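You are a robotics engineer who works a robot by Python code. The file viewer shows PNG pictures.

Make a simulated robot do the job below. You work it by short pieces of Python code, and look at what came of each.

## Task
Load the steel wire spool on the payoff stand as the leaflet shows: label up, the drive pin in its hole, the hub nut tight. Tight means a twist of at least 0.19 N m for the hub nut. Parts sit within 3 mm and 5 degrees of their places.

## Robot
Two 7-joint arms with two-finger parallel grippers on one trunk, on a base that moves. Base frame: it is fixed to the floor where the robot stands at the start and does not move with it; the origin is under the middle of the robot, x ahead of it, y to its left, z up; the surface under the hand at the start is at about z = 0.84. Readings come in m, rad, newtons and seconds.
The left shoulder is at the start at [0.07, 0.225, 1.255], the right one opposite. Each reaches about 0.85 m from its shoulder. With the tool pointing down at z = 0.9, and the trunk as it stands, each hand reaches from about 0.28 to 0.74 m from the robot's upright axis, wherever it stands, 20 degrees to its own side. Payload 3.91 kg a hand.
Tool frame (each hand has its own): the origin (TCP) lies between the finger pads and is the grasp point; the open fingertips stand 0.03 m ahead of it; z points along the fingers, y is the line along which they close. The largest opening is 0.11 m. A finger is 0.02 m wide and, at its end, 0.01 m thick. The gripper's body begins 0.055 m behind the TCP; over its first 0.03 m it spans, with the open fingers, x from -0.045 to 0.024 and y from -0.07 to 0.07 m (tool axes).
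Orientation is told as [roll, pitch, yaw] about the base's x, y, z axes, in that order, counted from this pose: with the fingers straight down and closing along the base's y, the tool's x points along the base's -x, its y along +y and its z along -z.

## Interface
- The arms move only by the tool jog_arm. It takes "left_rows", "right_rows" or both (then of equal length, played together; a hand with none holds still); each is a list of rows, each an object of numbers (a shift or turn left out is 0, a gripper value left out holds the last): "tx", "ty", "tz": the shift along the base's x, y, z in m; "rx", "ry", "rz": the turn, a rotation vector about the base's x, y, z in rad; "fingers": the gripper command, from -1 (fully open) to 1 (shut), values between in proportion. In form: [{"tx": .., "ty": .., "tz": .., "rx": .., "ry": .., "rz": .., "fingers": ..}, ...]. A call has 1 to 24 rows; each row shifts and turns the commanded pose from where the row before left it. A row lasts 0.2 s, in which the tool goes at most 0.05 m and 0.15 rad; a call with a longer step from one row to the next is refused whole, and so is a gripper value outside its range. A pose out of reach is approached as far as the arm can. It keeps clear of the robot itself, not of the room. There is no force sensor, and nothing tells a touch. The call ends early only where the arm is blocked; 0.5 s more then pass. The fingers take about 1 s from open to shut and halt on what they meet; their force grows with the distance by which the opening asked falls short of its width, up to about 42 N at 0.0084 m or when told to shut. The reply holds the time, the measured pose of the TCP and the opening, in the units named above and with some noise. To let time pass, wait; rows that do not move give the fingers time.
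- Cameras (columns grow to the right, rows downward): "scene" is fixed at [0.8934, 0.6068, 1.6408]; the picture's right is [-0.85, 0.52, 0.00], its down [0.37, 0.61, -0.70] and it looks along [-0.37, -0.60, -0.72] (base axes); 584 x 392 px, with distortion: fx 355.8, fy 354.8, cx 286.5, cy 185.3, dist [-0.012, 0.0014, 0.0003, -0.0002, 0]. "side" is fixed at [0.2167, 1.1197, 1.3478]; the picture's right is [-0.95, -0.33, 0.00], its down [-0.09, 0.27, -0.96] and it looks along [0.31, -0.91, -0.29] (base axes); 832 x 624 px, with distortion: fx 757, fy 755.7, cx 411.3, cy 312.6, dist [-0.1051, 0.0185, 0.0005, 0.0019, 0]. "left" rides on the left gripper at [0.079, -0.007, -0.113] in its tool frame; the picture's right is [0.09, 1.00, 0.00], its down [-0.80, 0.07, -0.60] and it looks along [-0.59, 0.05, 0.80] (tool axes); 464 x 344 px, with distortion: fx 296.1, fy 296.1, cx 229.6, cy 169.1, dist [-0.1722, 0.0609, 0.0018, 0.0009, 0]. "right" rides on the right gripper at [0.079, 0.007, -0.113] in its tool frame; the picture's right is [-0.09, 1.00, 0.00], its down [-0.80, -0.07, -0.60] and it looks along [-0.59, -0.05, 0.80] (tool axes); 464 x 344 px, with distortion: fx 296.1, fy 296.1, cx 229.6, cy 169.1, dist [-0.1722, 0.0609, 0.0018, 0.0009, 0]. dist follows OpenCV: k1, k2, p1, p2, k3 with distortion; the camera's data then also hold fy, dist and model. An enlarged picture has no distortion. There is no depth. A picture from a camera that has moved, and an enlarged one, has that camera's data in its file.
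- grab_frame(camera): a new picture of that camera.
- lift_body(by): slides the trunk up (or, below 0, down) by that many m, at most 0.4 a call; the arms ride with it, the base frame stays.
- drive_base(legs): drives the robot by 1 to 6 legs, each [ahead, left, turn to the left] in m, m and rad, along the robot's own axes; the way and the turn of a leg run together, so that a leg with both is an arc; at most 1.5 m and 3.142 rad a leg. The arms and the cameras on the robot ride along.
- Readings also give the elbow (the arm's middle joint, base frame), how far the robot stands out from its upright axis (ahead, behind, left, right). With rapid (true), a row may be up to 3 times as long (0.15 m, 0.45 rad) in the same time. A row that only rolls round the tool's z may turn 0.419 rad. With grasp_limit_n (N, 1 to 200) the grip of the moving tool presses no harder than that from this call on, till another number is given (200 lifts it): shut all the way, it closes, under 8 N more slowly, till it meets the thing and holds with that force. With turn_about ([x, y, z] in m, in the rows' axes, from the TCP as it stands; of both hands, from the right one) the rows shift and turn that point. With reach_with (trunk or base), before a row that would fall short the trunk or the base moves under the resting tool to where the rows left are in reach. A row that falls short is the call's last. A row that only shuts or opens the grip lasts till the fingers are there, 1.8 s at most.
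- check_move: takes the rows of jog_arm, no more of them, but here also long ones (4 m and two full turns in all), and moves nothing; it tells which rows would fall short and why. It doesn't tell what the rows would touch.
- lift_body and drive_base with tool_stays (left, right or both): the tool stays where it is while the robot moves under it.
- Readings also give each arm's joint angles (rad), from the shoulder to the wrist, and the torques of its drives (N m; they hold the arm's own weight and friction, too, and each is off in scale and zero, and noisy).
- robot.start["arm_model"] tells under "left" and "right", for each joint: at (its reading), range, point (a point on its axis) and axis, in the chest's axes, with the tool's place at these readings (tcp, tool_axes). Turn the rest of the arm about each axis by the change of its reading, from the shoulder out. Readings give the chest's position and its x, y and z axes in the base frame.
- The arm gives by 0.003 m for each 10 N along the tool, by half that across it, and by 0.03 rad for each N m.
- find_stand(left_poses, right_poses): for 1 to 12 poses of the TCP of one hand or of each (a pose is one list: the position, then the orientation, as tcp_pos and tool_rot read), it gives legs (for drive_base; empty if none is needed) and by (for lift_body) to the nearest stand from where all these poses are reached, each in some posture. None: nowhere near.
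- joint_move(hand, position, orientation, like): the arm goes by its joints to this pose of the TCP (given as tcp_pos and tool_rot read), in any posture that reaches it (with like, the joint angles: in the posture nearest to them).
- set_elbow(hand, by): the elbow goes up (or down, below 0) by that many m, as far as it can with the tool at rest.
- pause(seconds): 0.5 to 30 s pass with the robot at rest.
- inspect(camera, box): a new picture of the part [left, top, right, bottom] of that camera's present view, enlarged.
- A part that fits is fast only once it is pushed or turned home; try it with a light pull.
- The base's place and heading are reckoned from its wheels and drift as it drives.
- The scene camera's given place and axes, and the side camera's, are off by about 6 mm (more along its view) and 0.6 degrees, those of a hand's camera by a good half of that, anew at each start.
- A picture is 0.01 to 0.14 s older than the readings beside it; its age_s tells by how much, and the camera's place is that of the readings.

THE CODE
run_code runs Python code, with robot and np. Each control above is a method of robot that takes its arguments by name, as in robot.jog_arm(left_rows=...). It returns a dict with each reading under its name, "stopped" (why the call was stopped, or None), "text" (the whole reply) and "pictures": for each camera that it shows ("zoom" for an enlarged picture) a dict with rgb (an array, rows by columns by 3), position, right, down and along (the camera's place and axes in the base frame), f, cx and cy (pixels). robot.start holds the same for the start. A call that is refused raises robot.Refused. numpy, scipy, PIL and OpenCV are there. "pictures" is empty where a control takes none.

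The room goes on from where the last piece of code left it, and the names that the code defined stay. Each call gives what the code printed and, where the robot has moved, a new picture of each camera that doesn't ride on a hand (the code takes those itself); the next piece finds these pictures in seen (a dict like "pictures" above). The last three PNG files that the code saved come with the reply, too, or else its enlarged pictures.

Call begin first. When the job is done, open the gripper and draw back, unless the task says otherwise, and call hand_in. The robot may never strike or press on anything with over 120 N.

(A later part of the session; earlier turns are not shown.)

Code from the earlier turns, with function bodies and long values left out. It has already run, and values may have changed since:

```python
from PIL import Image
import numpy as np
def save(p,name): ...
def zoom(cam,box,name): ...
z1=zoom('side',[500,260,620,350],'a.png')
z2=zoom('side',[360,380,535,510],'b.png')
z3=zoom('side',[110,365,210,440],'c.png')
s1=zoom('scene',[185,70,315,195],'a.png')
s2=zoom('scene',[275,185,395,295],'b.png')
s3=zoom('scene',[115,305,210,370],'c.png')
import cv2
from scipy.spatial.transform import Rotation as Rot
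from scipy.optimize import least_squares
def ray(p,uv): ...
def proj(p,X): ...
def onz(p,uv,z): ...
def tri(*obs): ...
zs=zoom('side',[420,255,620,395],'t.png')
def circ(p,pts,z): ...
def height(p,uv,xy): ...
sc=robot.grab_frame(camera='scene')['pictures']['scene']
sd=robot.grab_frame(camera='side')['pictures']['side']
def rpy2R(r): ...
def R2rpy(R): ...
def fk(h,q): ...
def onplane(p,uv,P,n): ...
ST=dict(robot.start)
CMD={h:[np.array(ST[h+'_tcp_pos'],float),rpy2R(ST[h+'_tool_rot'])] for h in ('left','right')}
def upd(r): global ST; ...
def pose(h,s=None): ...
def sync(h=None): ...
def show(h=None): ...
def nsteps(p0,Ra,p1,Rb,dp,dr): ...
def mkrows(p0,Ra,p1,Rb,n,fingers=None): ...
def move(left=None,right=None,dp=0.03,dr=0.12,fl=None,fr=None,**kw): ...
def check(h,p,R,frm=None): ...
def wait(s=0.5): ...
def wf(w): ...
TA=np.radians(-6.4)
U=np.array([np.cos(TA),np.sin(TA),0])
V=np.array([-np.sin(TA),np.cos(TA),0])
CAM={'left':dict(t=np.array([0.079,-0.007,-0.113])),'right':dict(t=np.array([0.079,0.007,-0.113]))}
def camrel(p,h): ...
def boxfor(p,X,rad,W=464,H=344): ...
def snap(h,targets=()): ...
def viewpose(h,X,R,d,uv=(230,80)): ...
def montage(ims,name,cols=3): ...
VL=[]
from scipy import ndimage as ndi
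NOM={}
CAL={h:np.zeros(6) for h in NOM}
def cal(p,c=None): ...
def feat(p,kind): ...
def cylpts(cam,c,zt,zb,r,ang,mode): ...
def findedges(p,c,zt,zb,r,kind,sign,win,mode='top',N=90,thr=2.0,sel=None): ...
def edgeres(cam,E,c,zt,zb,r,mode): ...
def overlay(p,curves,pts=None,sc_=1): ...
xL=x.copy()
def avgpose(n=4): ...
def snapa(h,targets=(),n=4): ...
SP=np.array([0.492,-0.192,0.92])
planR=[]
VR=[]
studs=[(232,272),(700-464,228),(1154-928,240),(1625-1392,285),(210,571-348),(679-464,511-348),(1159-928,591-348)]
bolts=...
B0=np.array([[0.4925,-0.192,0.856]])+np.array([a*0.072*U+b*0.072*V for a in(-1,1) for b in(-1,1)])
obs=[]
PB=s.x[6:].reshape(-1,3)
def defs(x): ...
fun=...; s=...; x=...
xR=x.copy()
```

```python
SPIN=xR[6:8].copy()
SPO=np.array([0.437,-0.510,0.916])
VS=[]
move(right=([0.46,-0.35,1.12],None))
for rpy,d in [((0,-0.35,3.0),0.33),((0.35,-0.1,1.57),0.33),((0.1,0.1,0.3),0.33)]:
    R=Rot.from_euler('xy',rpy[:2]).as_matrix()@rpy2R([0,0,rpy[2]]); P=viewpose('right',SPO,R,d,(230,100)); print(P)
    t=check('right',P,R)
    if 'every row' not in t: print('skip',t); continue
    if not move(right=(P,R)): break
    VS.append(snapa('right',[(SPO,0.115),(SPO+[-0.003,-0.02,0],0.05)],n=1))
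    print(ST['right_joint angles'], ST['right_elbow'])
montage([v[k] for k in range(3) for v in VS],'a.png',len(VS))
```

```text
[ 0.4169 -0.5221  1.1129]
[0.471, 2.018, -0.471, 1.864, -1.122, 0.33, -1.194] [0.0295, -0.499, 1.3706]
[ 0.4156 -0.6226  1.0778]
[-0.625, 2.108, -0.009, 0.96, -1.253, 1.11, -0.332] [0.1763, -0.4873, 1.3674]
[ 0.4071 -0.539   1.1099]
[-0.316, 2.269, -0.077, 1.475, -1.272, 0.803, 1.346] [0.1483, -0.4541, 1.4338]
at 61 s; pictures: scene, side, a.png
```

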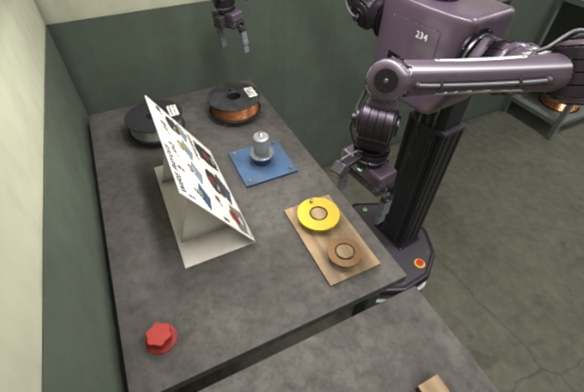

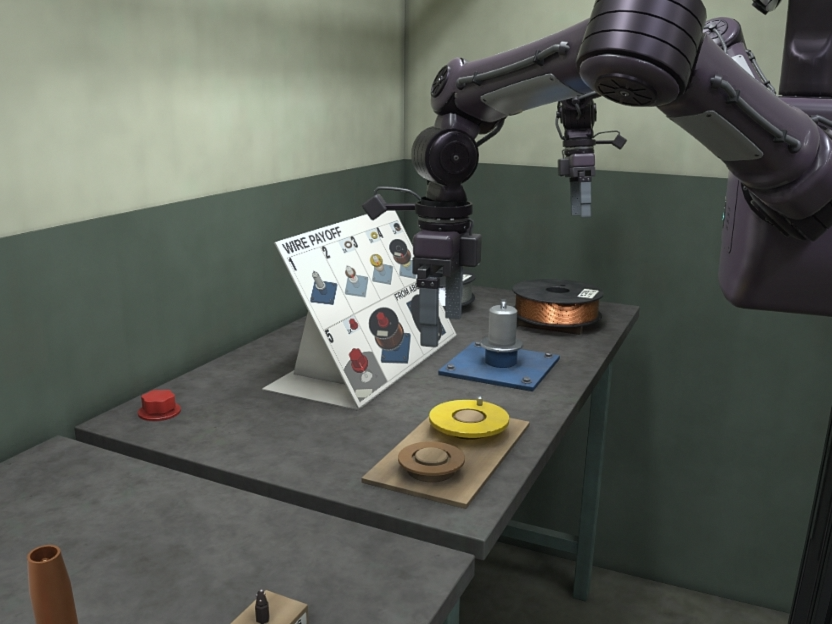

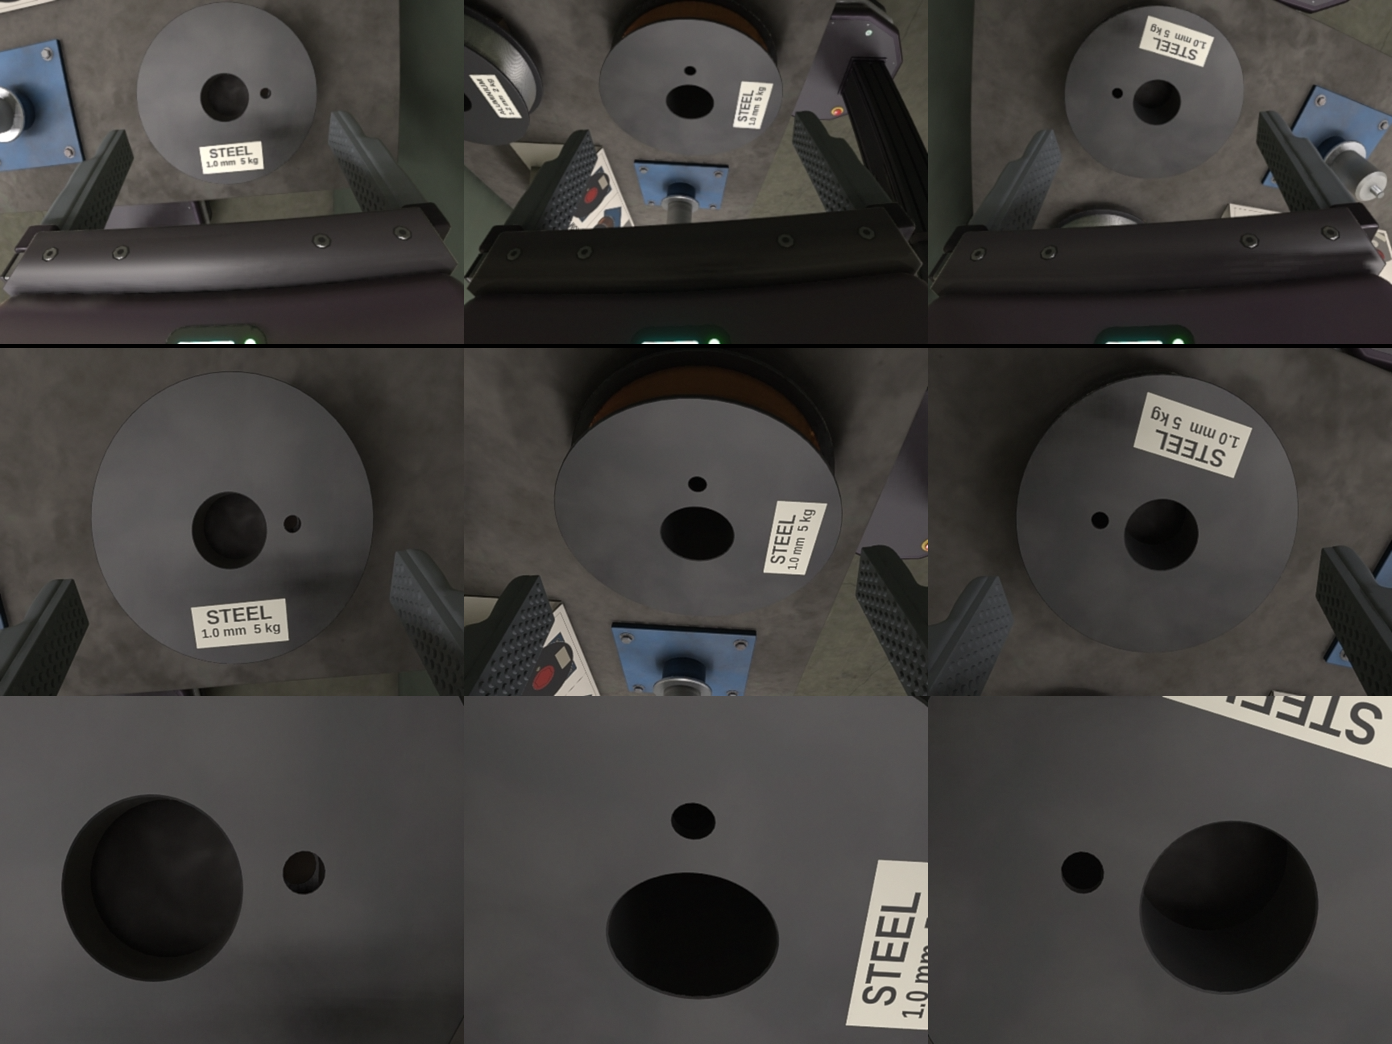

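```python
def fitcirc(views,x0,mk,wins=(12,6,3),free=None,thr=1.0):
    # mk(x)-> list of (c,zt,zb,r,kind,sign,mode[,sel])
    x=np.array(x0,float); free=list(range(len(x))) if free is None else free
    for win in wins:
        EE=[[findedges(v,*d[:6],win,d[6],thr=thr,sel=d[7] if len(d)>7 else None) for d in mk(x)] for v in views]
        cams=[cal(v) for v in views]
        def fun(y):
            xx=x.copy(); xx[free]=y
            return np.concatenate([edgeres(c,e,*d[:4],d[6]) for c,E in zip(cams,EE) for d,e in zip(mk(xx),E) if len(e)])
        s=least_squares(fun,x[free],loss='soft_l1',f_scale=0.7,x_scale=0.001); x[free]=s.x
    return x,round(float(np.median(np.abs(s.fun))),2),len(s.fun)
mkb=lambda x:[(x[:2],x[2],x[2],x[3],'gray',1,'top')]
xb=fitcirc([v[2] for v in VS],[0.437,-0.510,0.916,0.0265],mkb,(25,10,4)); print('bore',xb)
xh=fitcirc([v[2] for v in VS],[xb[0][0]-0.005,xb[0][1]-0.0445,xb[0][2],0.006],mkb,(10,5,3)); print('hole',xh)
xo=fitcirc([v[1] for v in VS],[*xb[0][:3],0.1],lambda x:[(x[:2],x[2],x[2],x[3],'gray',-1,'top')],(5,3)); print('outer',xo)
d=xh[0][:2]-xb[0][:2]; print('hole r,az',np.linalg.norm(d),np.degrees(np.arctan2(d[1],d[0])))
pins=[(136,171),(603-464,177),(1097-928,237),(1612-1392,267),(283,603-348),(788-464,560-348)]
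PIN,e=tri(*[(cal(VL[k][1]),uv) for k,uv in enumerate(pins)]); d=PIN[:2]-xL[6:8]; print('pin',PIN,e,np.linalg.norm(d),np.degrees(np.arctan2(d[1],d[0])))
SPOOL=xb[0][:3].copy(); HOLE=xh[0][:3].copy()
for p in (zs,z1,z2,z3,sd): p['h']='side'
for p in (s1,s2,s3,sc): p['h']='scene'
def fun(x):
    dz=x[12]
    known=[(np.r_[SPIN,0.9738],zs,(345,210),s1,(324,193)),(SPOOL,z1,(398,209),s1,(241,81)),(HOLE,z1,(433,178),s1,(229,63)),
       (PIN+[0,0,dz],z2,(567,83),s2,(207,50)),(np.r_[xL[6:8],xL[8]+dz],z2,(518,171),s2,(233,100)),(np.r_[xL[11:13],xL[13]+dz],z2,(339,364),s2,(326,237))]
    out=[]
    for X,a,ua,b,ub in known: out+=[*(proj(cal(a,x[:6]),X)[0]-ua)/2,*(proj(cal(b,x[6:12]),X)[0]-ub)/1.5]
    N=x[13:16]; out+=[*(proj(cal(z3,x[:6]),N)[0]-(402,257))/4,*(proj(cal(s3,x[6:12]),N)[0]-(266,174))/3]
    return np.r_[out,x[:3]/0.006,x[3:6]/0.01,x[6:9]/0.006,x[9:12]/0.01]
s=least_squares(fun,np.r_[np.zeros(13),0.967,0.204,0.876],x_scale=0.001); print(s.x,np.round(s.fun,1))
CAL['side']=s.x[:6].copy(); CAL['scene']=s.x[6:12].copy(); NUT=s.x[13:16].copy()
```

```text
bore (array([ 0.4374, -0.5073,  0.9165,  0.027 ]), 1.24, 270)
hole (array([ 0.4323, -0.5522,  0.9163,  0.0061]), 0.86, 265)
outer (array([ 0.4376, -0.5074,  0.9155,  0.1006]), 0.66, 213)
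hole r,az 0.0451781784294282 -96.47434662389435
pin [0.4676 0.0612 0.8806] [0.0007, 0.0005, 0.0003, 0.0001, 0.0005, 0.0006] 0.04574201325669276 -96.58362622747937
[-0.0039  0.0023  0.0043 -0.0045 -0.0022 -0.0019 -0.0005 -0.0004  0.0032
  0.0009  0.005  -0.0061  0.0053  0.9636  0.207   0.875 ] [-0.8 -1.3 -0.1 -0.3 -0.7  0.5  0.1  0.2  0.1  0.1  0.1  0.4  2.6  0.4
  0.2 -0.1  1.1 -0.8  0.2 -0.9 -2.2  0.7 -0.3  0.4  0.2 -0.1 -0.   0.2
 -0.6  0.4  0.7 -0.5 -0.2 -0.2 -0.1 -0.1  0.5  0.1  0.5 -0.6]
at 61 s; pictures: none, as the robot has not moved
```

```python
def Rz(a): return Rot.from_rotvec([0,0,a]).as_matrix()
def Raxis(ax,a): return Rot.from_rotvec(np.array(ax)*a).as_matrix()
def goto(h,P,R=None,tol=0.0007,n=2,**kw):
    R=CMD[h][1] if R is None else R; P=np.array(P,float)
    sync(h)
    if not move(**{h:(P,R)},**kw): return False
    for i in range(n):
        p,Rm=pose(h); e=P-p; er=Rot.from_matrix(R@Rm.T).as_rotvec()
        if np.linalg.norm(e)<tol and np.linalg.norm(er)<0.004: break
        if np.linalg.norm(e)>0.006: print('large error',e); break
        sync(h)
        if not move(**{h:(P,R)},**kw): return False
    return True
WAS=np.array([xL[11],xL[12],0.8675])  # mid-thickness
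RW=Raxis(V,-np.radians(30))@rpy2R([0,0,-np.pi+TA]); print(RW)
def tcpfor(X,R,off): return np.array(X)-R@np.array(off)
PW=tcpfor(WAS,RW,[0,0,0.021])
PS=tcpfor(np.r_[SPIN,0.894],RW,[0,0,0.021])
rows=[]
pts=[CMD['left'],(PW+[0,0,0.06],RW),(PW,RW),(PW+[0,0,0.14],RW),(PS+[0,0,0.11],RW),(PS,RW)]
for a,b in zip(pts[:-1],pts[1:]): rows+=mkrows(*a,*b,4)
print(robot.check_move(left_rows=rows)['text'])
goto('left',PW+[0,0,0.05],RW); show('left')
v=snapa('left',[(WAS,0.06)],1)
def zc(cam,X,rad):
    p={'side':sd,'scene':sc}[cam]; H,W=p['rgb'].shape[:2]
    z=robot.inspect(camera=cam,box=boxfor(p,X,rad,W,H))['pictures']['zoom']; z['h']=cam; return z
def handpts(h,w=None,T=None,R=None):
    if T is None: T,R=pose(h)
    w=ST[h+'_width'] if w is None else w
    return np.array([T+R@np.array([x,s*(w/2+t),0.03]) for s in(-1,1) for t in (0,0.01) for x in(-.01,.01)])
z=zc('side',WAS+[0,0,0.03],0.075)
Image.fromarray(overlay(z,[(WAS[:2],0.8695,0.045)],proj(cal(z),handpts('left')))).save('a.png')
montage([overlay(v[0],[(WAS[:2],0.8695,0.045)],proj(cal(v[0]),handpts('left')),2),overlay(v[1],[(WAS[:2],0.8695,0.045)],None,2)],'b.png',2)
```

```text
[[ 0.8606 -0.1115  0.4969]
 [-0.0965 -0.9938 -0.0557]
 [ 0.5    -0.     -0.866 ]]
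every row is in reach
left p [0.4787 0.2475 0.935 ] rpy [0.002 0.517 3.03 ] w 0.1101 err mm [-0.6 -0.8 -0.7] rot [-0.001  0.007 -0.001]
   q [ 1.817  1.162 -2.168  2.135 -0.808 -0.471 -0.878] tq [11.79 -2.22  8.09  0.55  0.65 -0.28  0.03] el [0.2032, 0.4954, 1.2732]
at 64 s; pictures: scene, side, a.png, b.png
```

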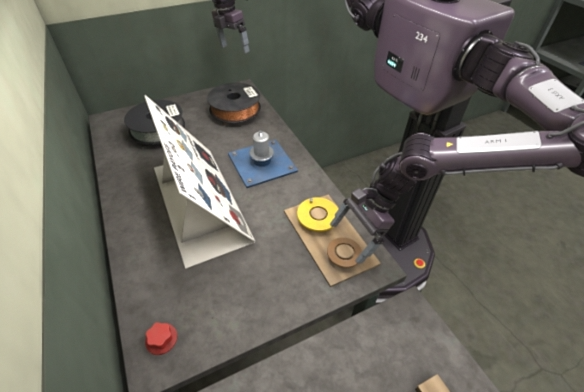

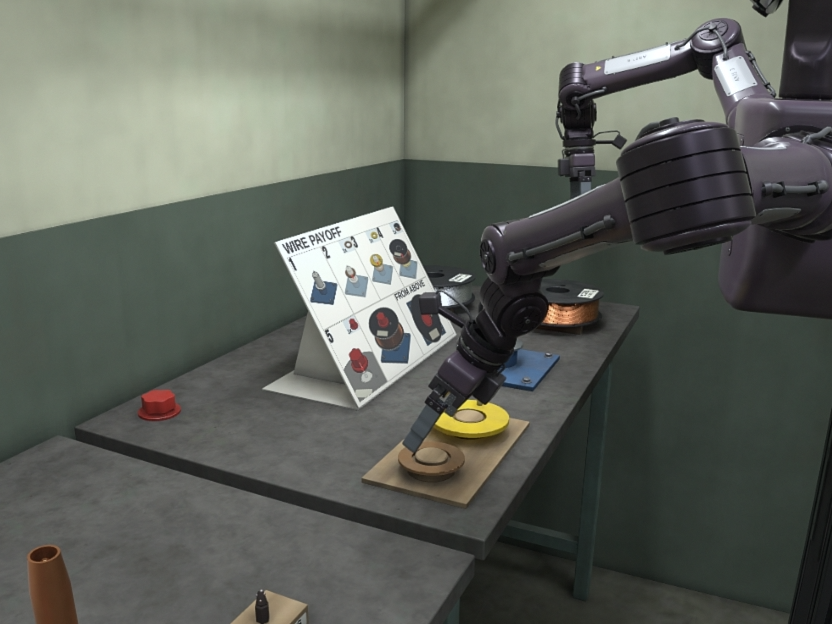

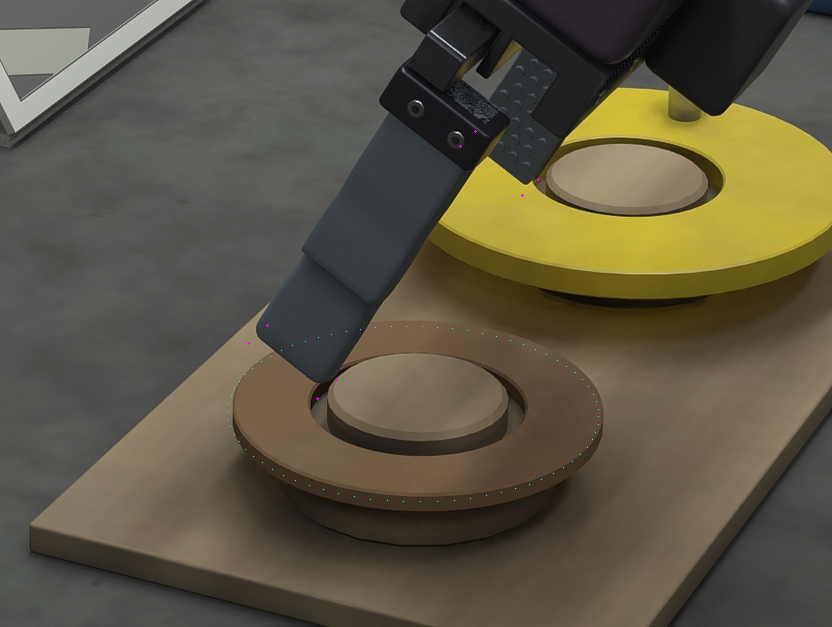

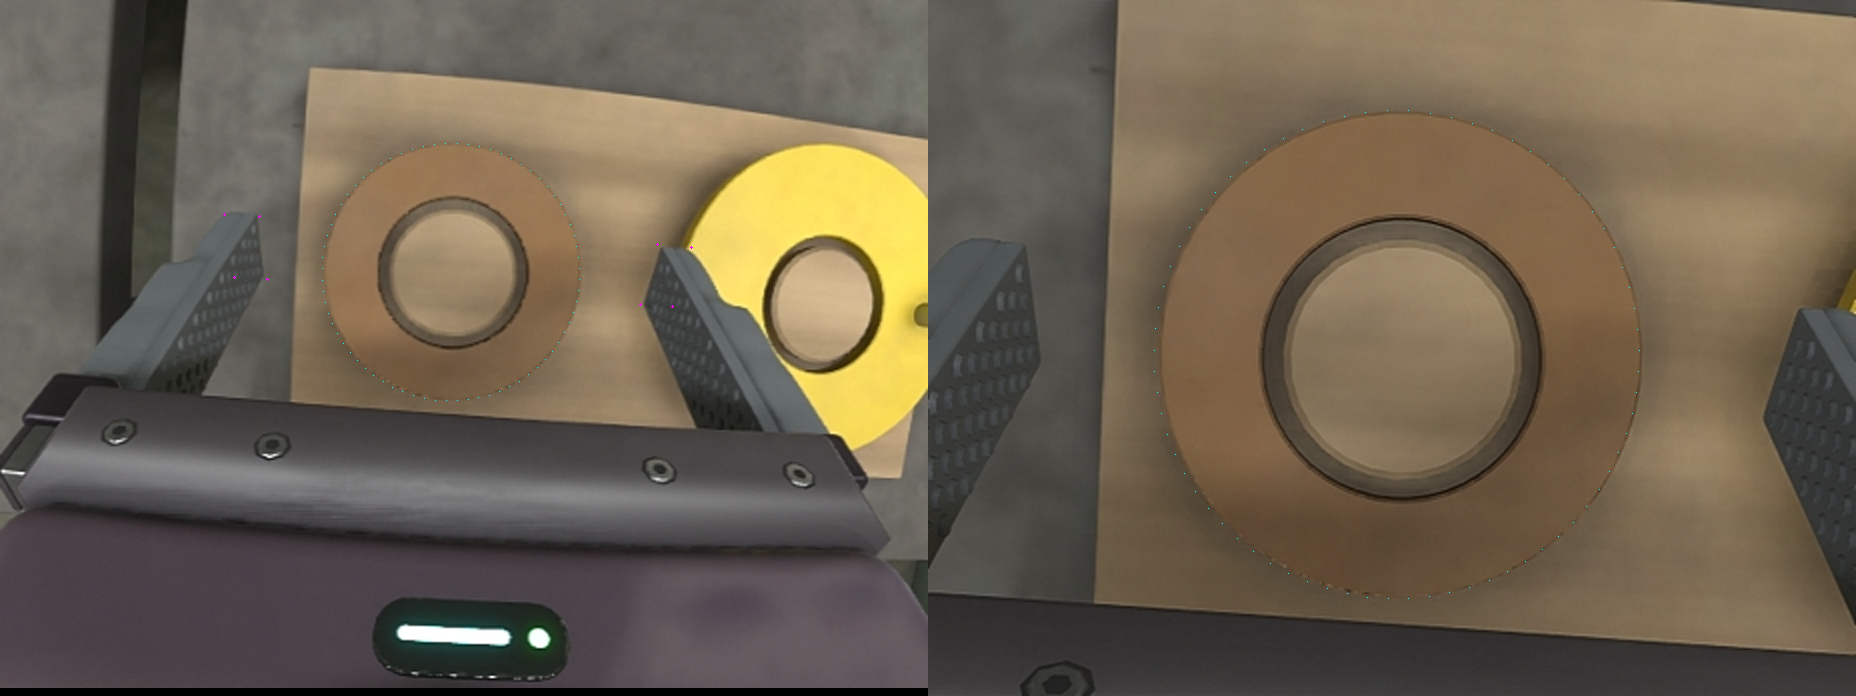

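```python
goto('left',PW+[0,0,0.0005],RW,dp=0.015); show('left')
v=snapa('left',[(WAS,0.06)],1)
z=zc('side',WAS+[0,0,0.01],0.06)
Image.fromarray(overlay(z,[(WAS[:2],0.8695,0.045)],proj(cal(z),handpts('left')))).save('a.png')
montage([overlay(v[0],[(WAS[:2],0.8695,0.045)],proj(cal(v[0]),handpts('left')),2)],'b.png',1)
mkw=lambda x:[(x[:2],x[2],x[2]-0.004,x[3],'brown',-1,'sil')]
xw=fitcirc([v[1]],[*WAS[:2],0.869,0.045],mkw,(8,4),free=[0,1,2]); print(xw)
T,R=pose('left'); print(R.T@(xw[0][:3]-[0,0,0.002]-T))
```

```text
left p [0.4776 0.2487 0.8859] rpy [0.005 0.523 3.028] w 0.1101 err mm [-1.7  0.4 -0.3] rot [-0.004  0.001 -0.004]
   q [ 1.609  1.145 -2.128  2.053 -0.641 -0.541 -1.005] tq [11.41  0.1   7.64  2.01  0.93 -0.36 -0.08] el [0.2105, 0.4908, 1.2517]
(array([0.4888, 0.2461, 0.8689, 0.045 ]), 0.25, 88)
[0.0005 0.0012 0.0223]
at 67 s; pictures: scene, side, a.png, b.png
```

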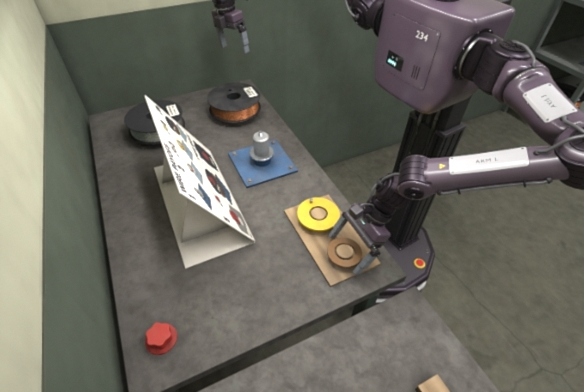

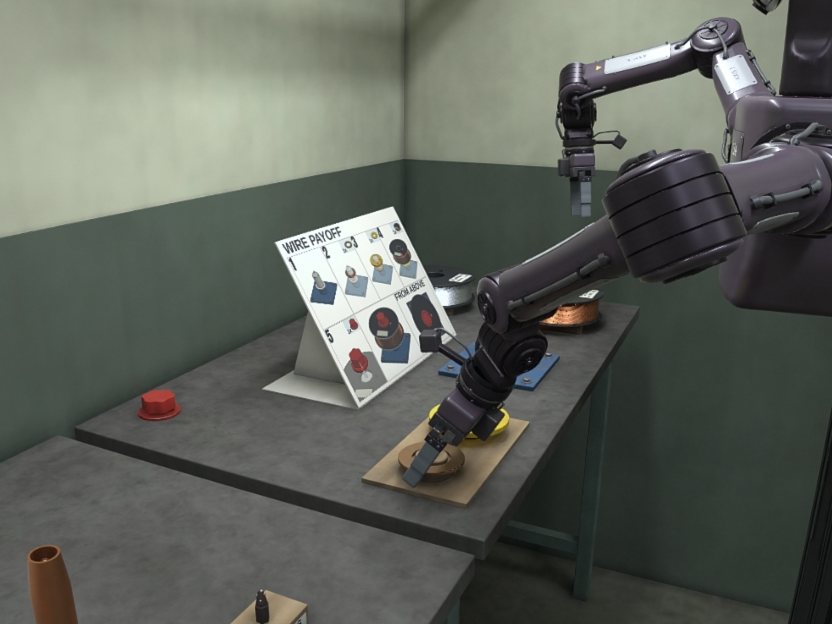

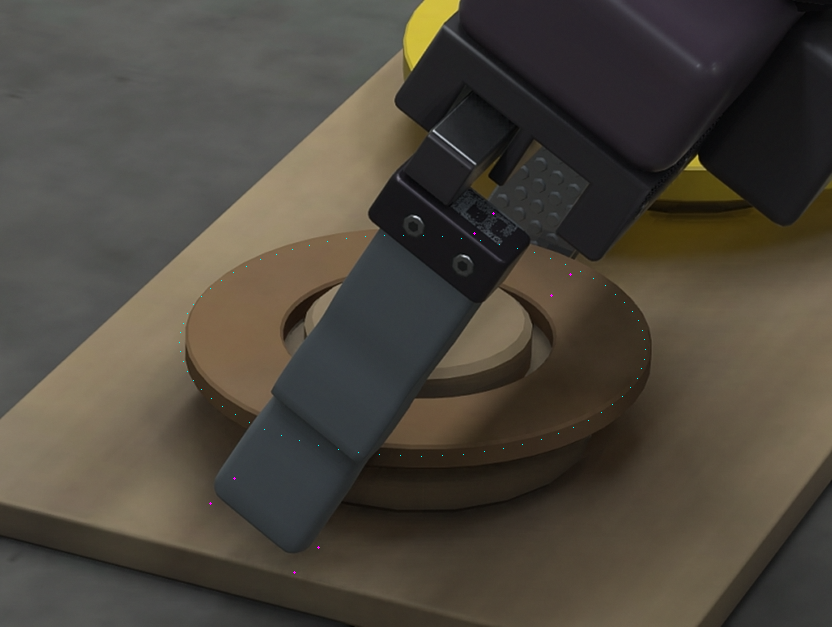

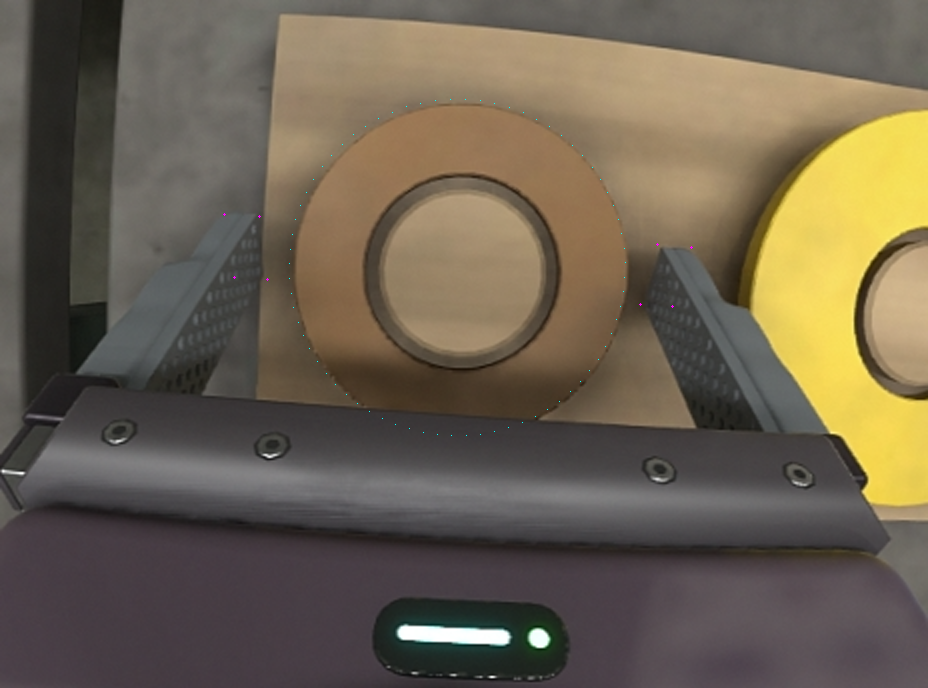

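```python
def grip(h,f,lim=None,n=1):
    kw={} if lim is None else dict(grasp_limit_n=lim)
    return upd(robot.jog_arm(**{h+'_rows':[dict(fingers=f)]*n},**kw))
grip('left',1,20); wait(0.5); show('left')
sync('left'); move(left=(CMD['left'][0]+[0,0,0.02],None),dp=0.005); show('left')
v=snapa('left',[(WAS+[0,0,0.02],0.06)],1)
xw=fitcirc([v[1]],[*WAS[:2],0.889,0.045],mkw,(12,6,4),free=[0,1,2]); print(xw)
T,R=pose('left'); offW=R.T@(xw[0][:3]-[0,0,0.002]-T); print(offW)
z=zc('side',WAS+[0,0,0.02],0.06)
Image.fromarray(overlay(z,[(xw[0][:2],xw[0][2],0.045)],proj(cal(z),handpts('left')))).save('a.png')
montage([overlay(v[0],[(xw[0][:2],xw[0][2],0.045)],proj(cal(v[0]),handpts('left')),2)],'b.png',1)
```

```text
left p [0.4774 0.2484 0.8861] rpy [-0.001  0.525  3.035] w 0.0888 err mm [-1.9  0.1 -0.1] rot [ 0.001 -0.001  0.006]
   q [ 1.606  1.141 -2.126  2.054 -0.646 -0.553 -0.995] tq [10.94 -0.44  7.02  1.93  0.44 -0.13 -0.06] el [0.2114, 0.4908, 1.2493]
left p [0.4778 0.2501 0.9068] rpy [-0.002  0.525  3.035] w 0.0888 err mm [0.4 1.7 0.7] rot [ 0.001 -0.     0.001]
   q [ 1.648  1.162 -2.093  2.086 -0.728 -0.532 -0.958] tq [11.24 -1.05  7.98  1.33  0.87 -0.35 -0.06] el [0.2035, 0.4938, 1.2545]
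(array([0.4893, 0.2486, 0.8889, 0.045 ]), 0.26, 90)
[-0.0001  0.0002  0.0228]
at 71 s; pictures: scene, side, a.png, b.png
```

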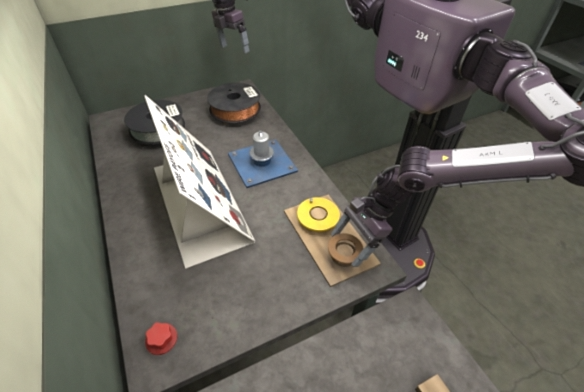

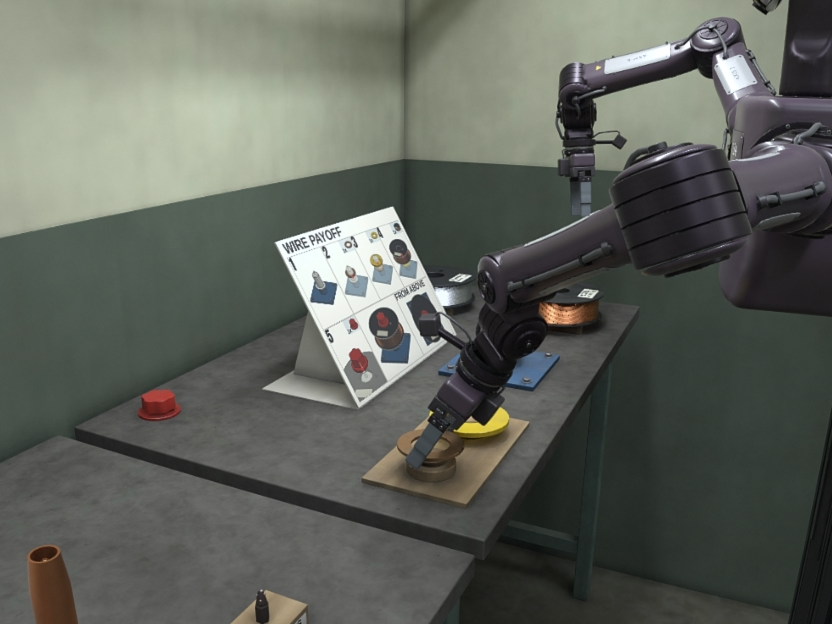

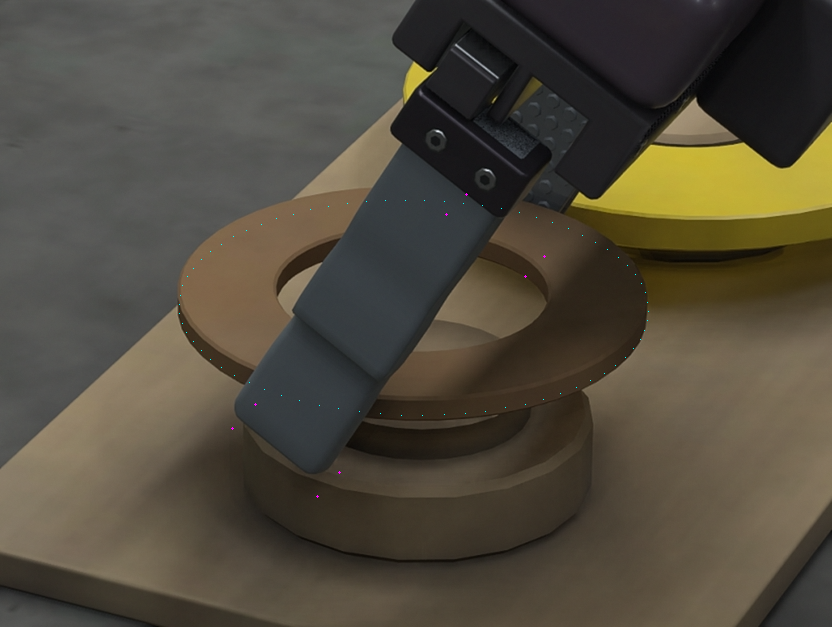

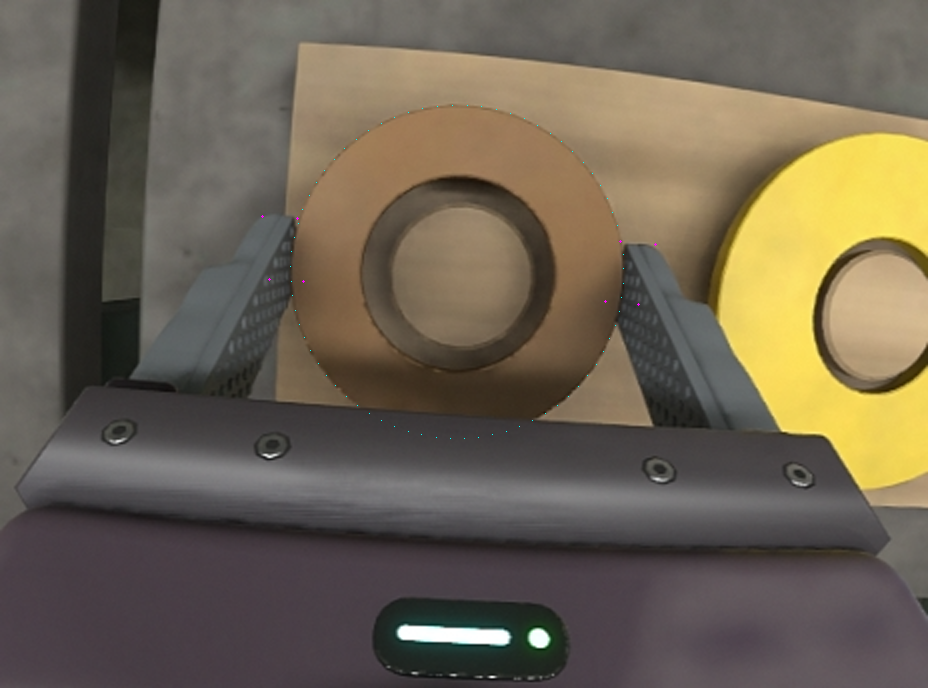

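```python
move(left=(CMD['left'][0]+[0,0,0.125],None))
move(left=(tcpfor(np.r_[SPIN,1.012],RW,offW),RW)); show('left')
mks=lambda x:[(x[:2],x[2],x[2],x[3],'gray',-1,'top')]
v=snapa('left',[(np.r_[SPIN,1.0],0.06)],1)
xs=fitcirc([v[1]],[*SPIN,0.9578,0.0216],mks,(14,6,3),free=[0,1]); print('spindle',xs)
T,R=pose('left'); W=T+R@offW
xw=fitcirc([v[1]],[*W[:2],W[2]+0.002,0.045],mkw,(8,4),free=[0,1,2]); print('washer',xw)
z=zc('side',np.r_[SPIN,0.97],0.09)
Image.fromarray(overlay(z,[(xw[0][:2],xw[0][2],0.045),(SPIN,0.9578,0.0216)],proj(cal(z),handpts('left')))).save('a.png')
montage([overlay(v[1],[(xw[0][:2],xw[0][2],0.045),(xs[0][:2],0.9578,0.0216)],None,2)],'b.png',1)
```

```text
left p [ 0.4804 -0.189   1.0296] rpy [0.001 0.528 3.029] w 0.0888 err mm [-0.5  1.2 -2.2] rot [-0.001 -0.004 -0.001]
   q [ 1.85  -0.337 -1.81   1.309 -1.299 -0.194 -0.024] tq [14.99  3.23  7.45 -2.55  0.03 -0.45 -0.07] el [0.3337, 0.1067, 1.3265]
spindle (array([ 0.493 , -0.1912,  0.9578,  0.0216]), 0.74, 90)
washer (array([ 0.4926, -0.1914,  1.0126,  0.045 ]), 0.27, 87)
at 77 s; pictures: scene, side, a.png, b.png
```

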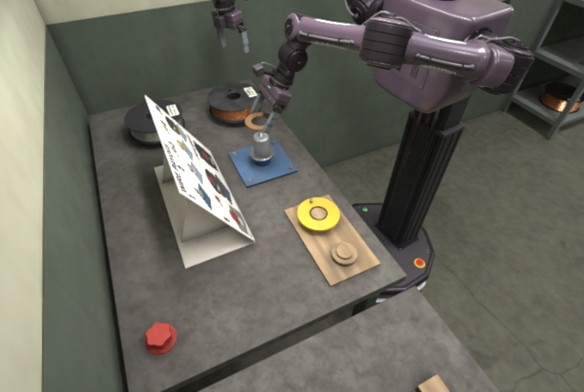

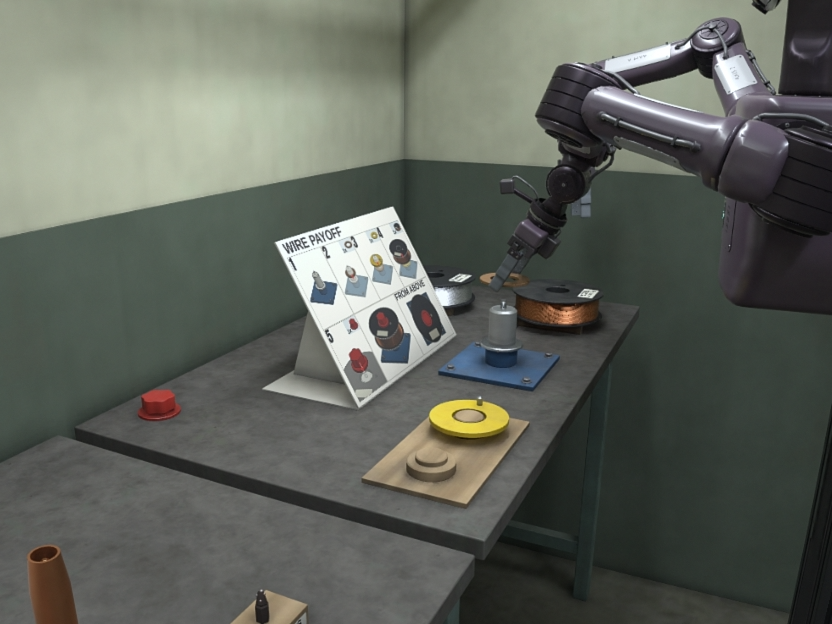

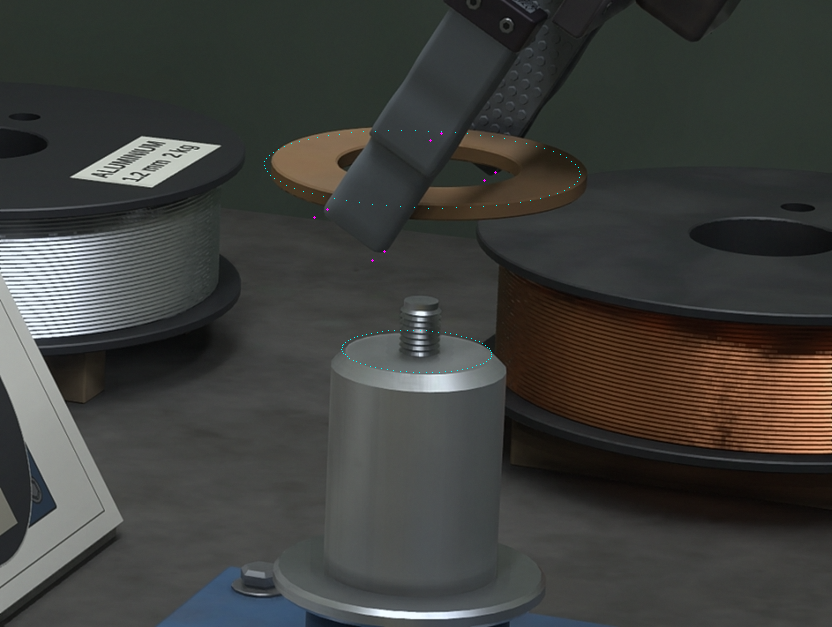

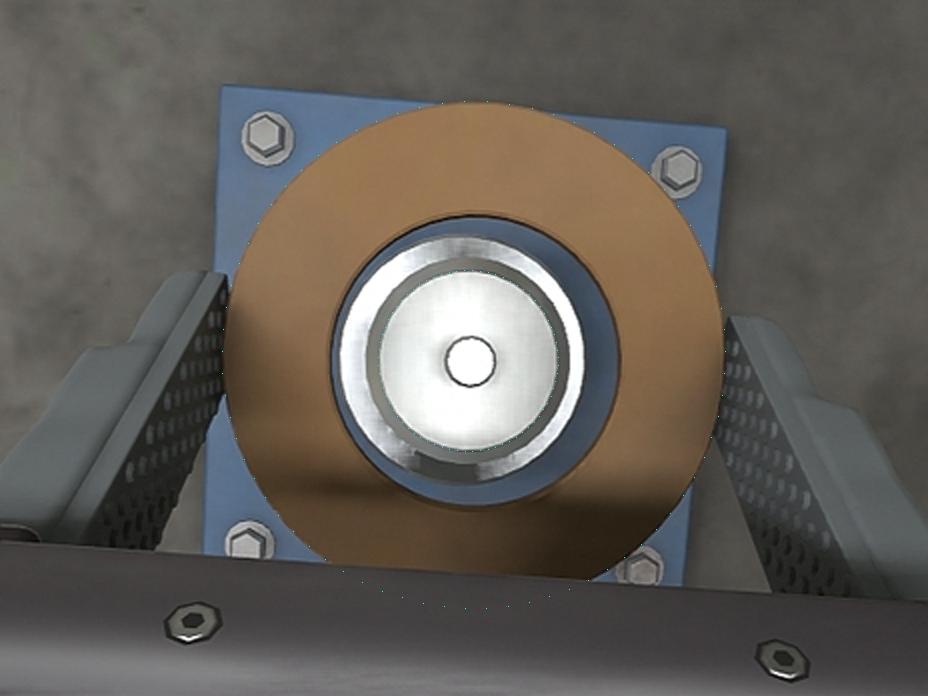

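```python
def meas_w():
    v=snapa('left',[(np.r_[SPIN,pose('left')[0][2]-0.02],0.06)],1)
    T,R=pose('left'); W=T+R@offW
    xs=fitcirc([v[1]],[*SPIN,0.9578,0.0216],mks,(14,6,3),free=[0,1,2])
    xw=fitcirc([v[1]],[*W[:2],W[2]+0.002,0.045],mkw,(8,4),free=[0,1,2]); print('spindle',xs,'washer',xw)
    return v,xs[0],xw[0]
move(left=(CMD['left'][0]+[0,0,-0.047],None),dp=0.01); show('left')
v,xs,xw=meas_w(); e=xs[:2]-xw[:2]; print(e)
ims=[overlay(v[1],[(xw[:2],xw[2],0.045),(xs[:2],xs[2],0.0216)],None,2)]
if np.linalg.norm(e)<0.003:
    move(left=(CMD['left'][0]+[e[0],e[1],0],None))
    move(left=(CMD['left'][0]+[0,0,-0.02],None),dp=0.004); show('left')
    v,xs,xw=meas_w(); print(xs[:2]-xw[:2])
    ims.append(overlay(v[1],[(xw[:2],xw[2],0.045),(xs[:2],xs[2],0.0216)],None,2))
montage(ims,'b.png',2)
save(zc('side',np.r_[SPIN,0.94],0.08),'a.png')
```

```text
left p [ 0.4814 -0.1876  0.9841] rpy [0.    0.528 3.029] w 0.0888 err mm [ 0.5  2.6 -0.7] rot [-0.    -0.004 -0.001]
   q [ 1.766 -0.356 -1.888  1.285 -1.23  -0.25  -0.026] tq [14.96  3.05  7.48 -1.76 -0.05 -0.5  -0.02] el [0.3385, 0.1023, 1.3018]
spindle (array([ 0.492 , -0.1909,  0.954 ,  0.0216]), 0.04, 90) washer (array([ 0.4927, -0.1891,  0.9661,  0.045 ]), 0.22, 88)
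[-0.0007 -0.0018]
left p [ 0.4809 -0.19    0.963 ] rpy [-0.002  0.525  3.025] w 0.0888 err mm [ 0.7  2.  -1.8] rot [ 0.002 -0.002 -0.004]
   q [ 1.695 -0.36  -1.878  1.253 -1.239 -0.311 -0.061] tq [15.19  1.85  7.75 -1.38 -0.08 -0.47 -0.01] el [0.3437, 0.101, 1.2815]
spindle (array([ 0.4924, -0.1921,  0.9535,  0.0216]), 0.01, 90) washer (array([ 0.492 , -0.1914,  0.9452,  0.045 ]), 0.2, 85)
[ 0.0004 -0.0006]
at 82 s; pictures: scene, side, b.png, a.png
```

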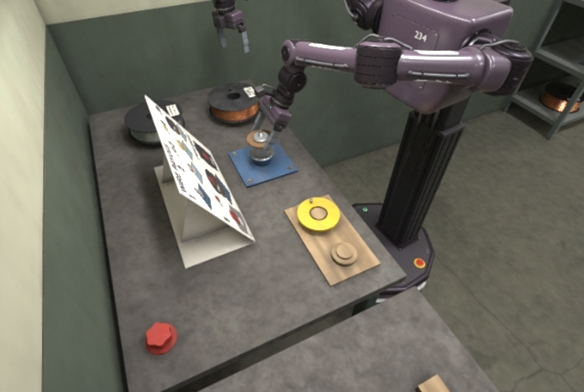

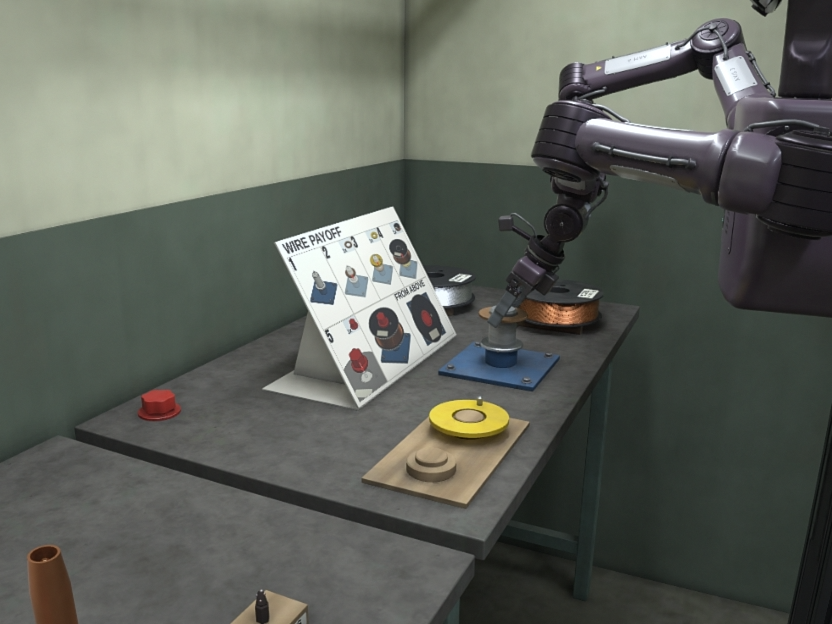

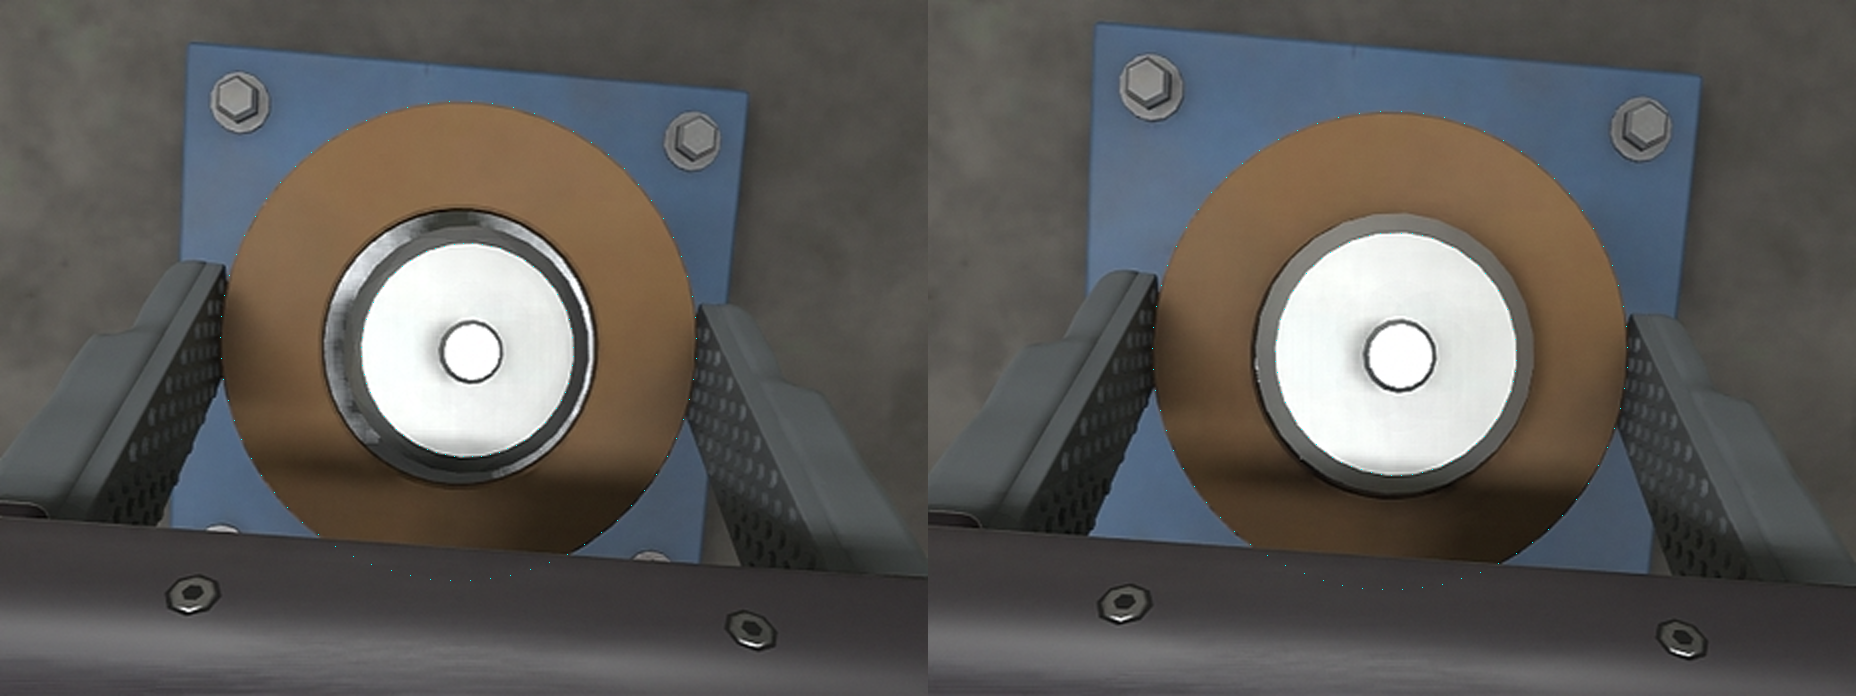

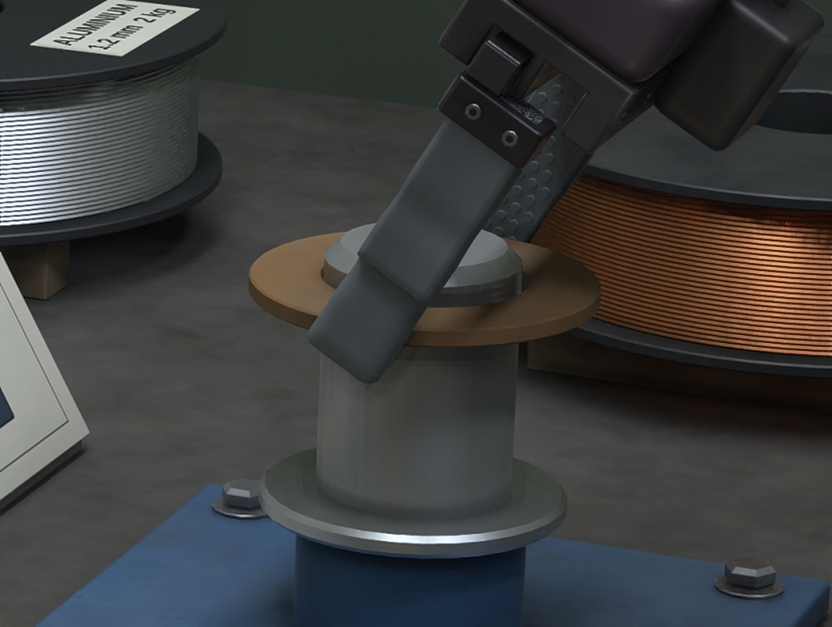

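```python
move(left=(CMD['left'][0]+[0.0003,-0.0004,-0.044],None),dp=0.005); show('left')
z=zc('side',np.r_[SPIN,0.92],0.06)
T,R=pose('left'); W=T+R@offW; print(W)
Image.fromarray(overlay(z,[(SPIN,0.892,0.039),(W[:2],W[2]+0.002,0.045)],proj(cal(z),handpts('left')))).save('a.png')
save(snap('left')[0],'b.png')
```

```text
left p [ 0.4817 -0.1891  0.9199] rpy [-0.002  0.527  3.025] w 0.0888 err mm [ 1.2  3.3 -0.9] rot [ 0.001 -0.004 -0.004]
   q [ 1.553 -0.363 -1.909  1.185 -1.189 -0.419 -0.127] tq [14.64 -0.41  7.43 -0.53 -0.26 -0.4  -0.06] el [0.345, 0.1023, 1.2475]
[ 0.493  -0.1905  0.9002]
at 84 s; pictures: scene, side, a.png, b.png
```

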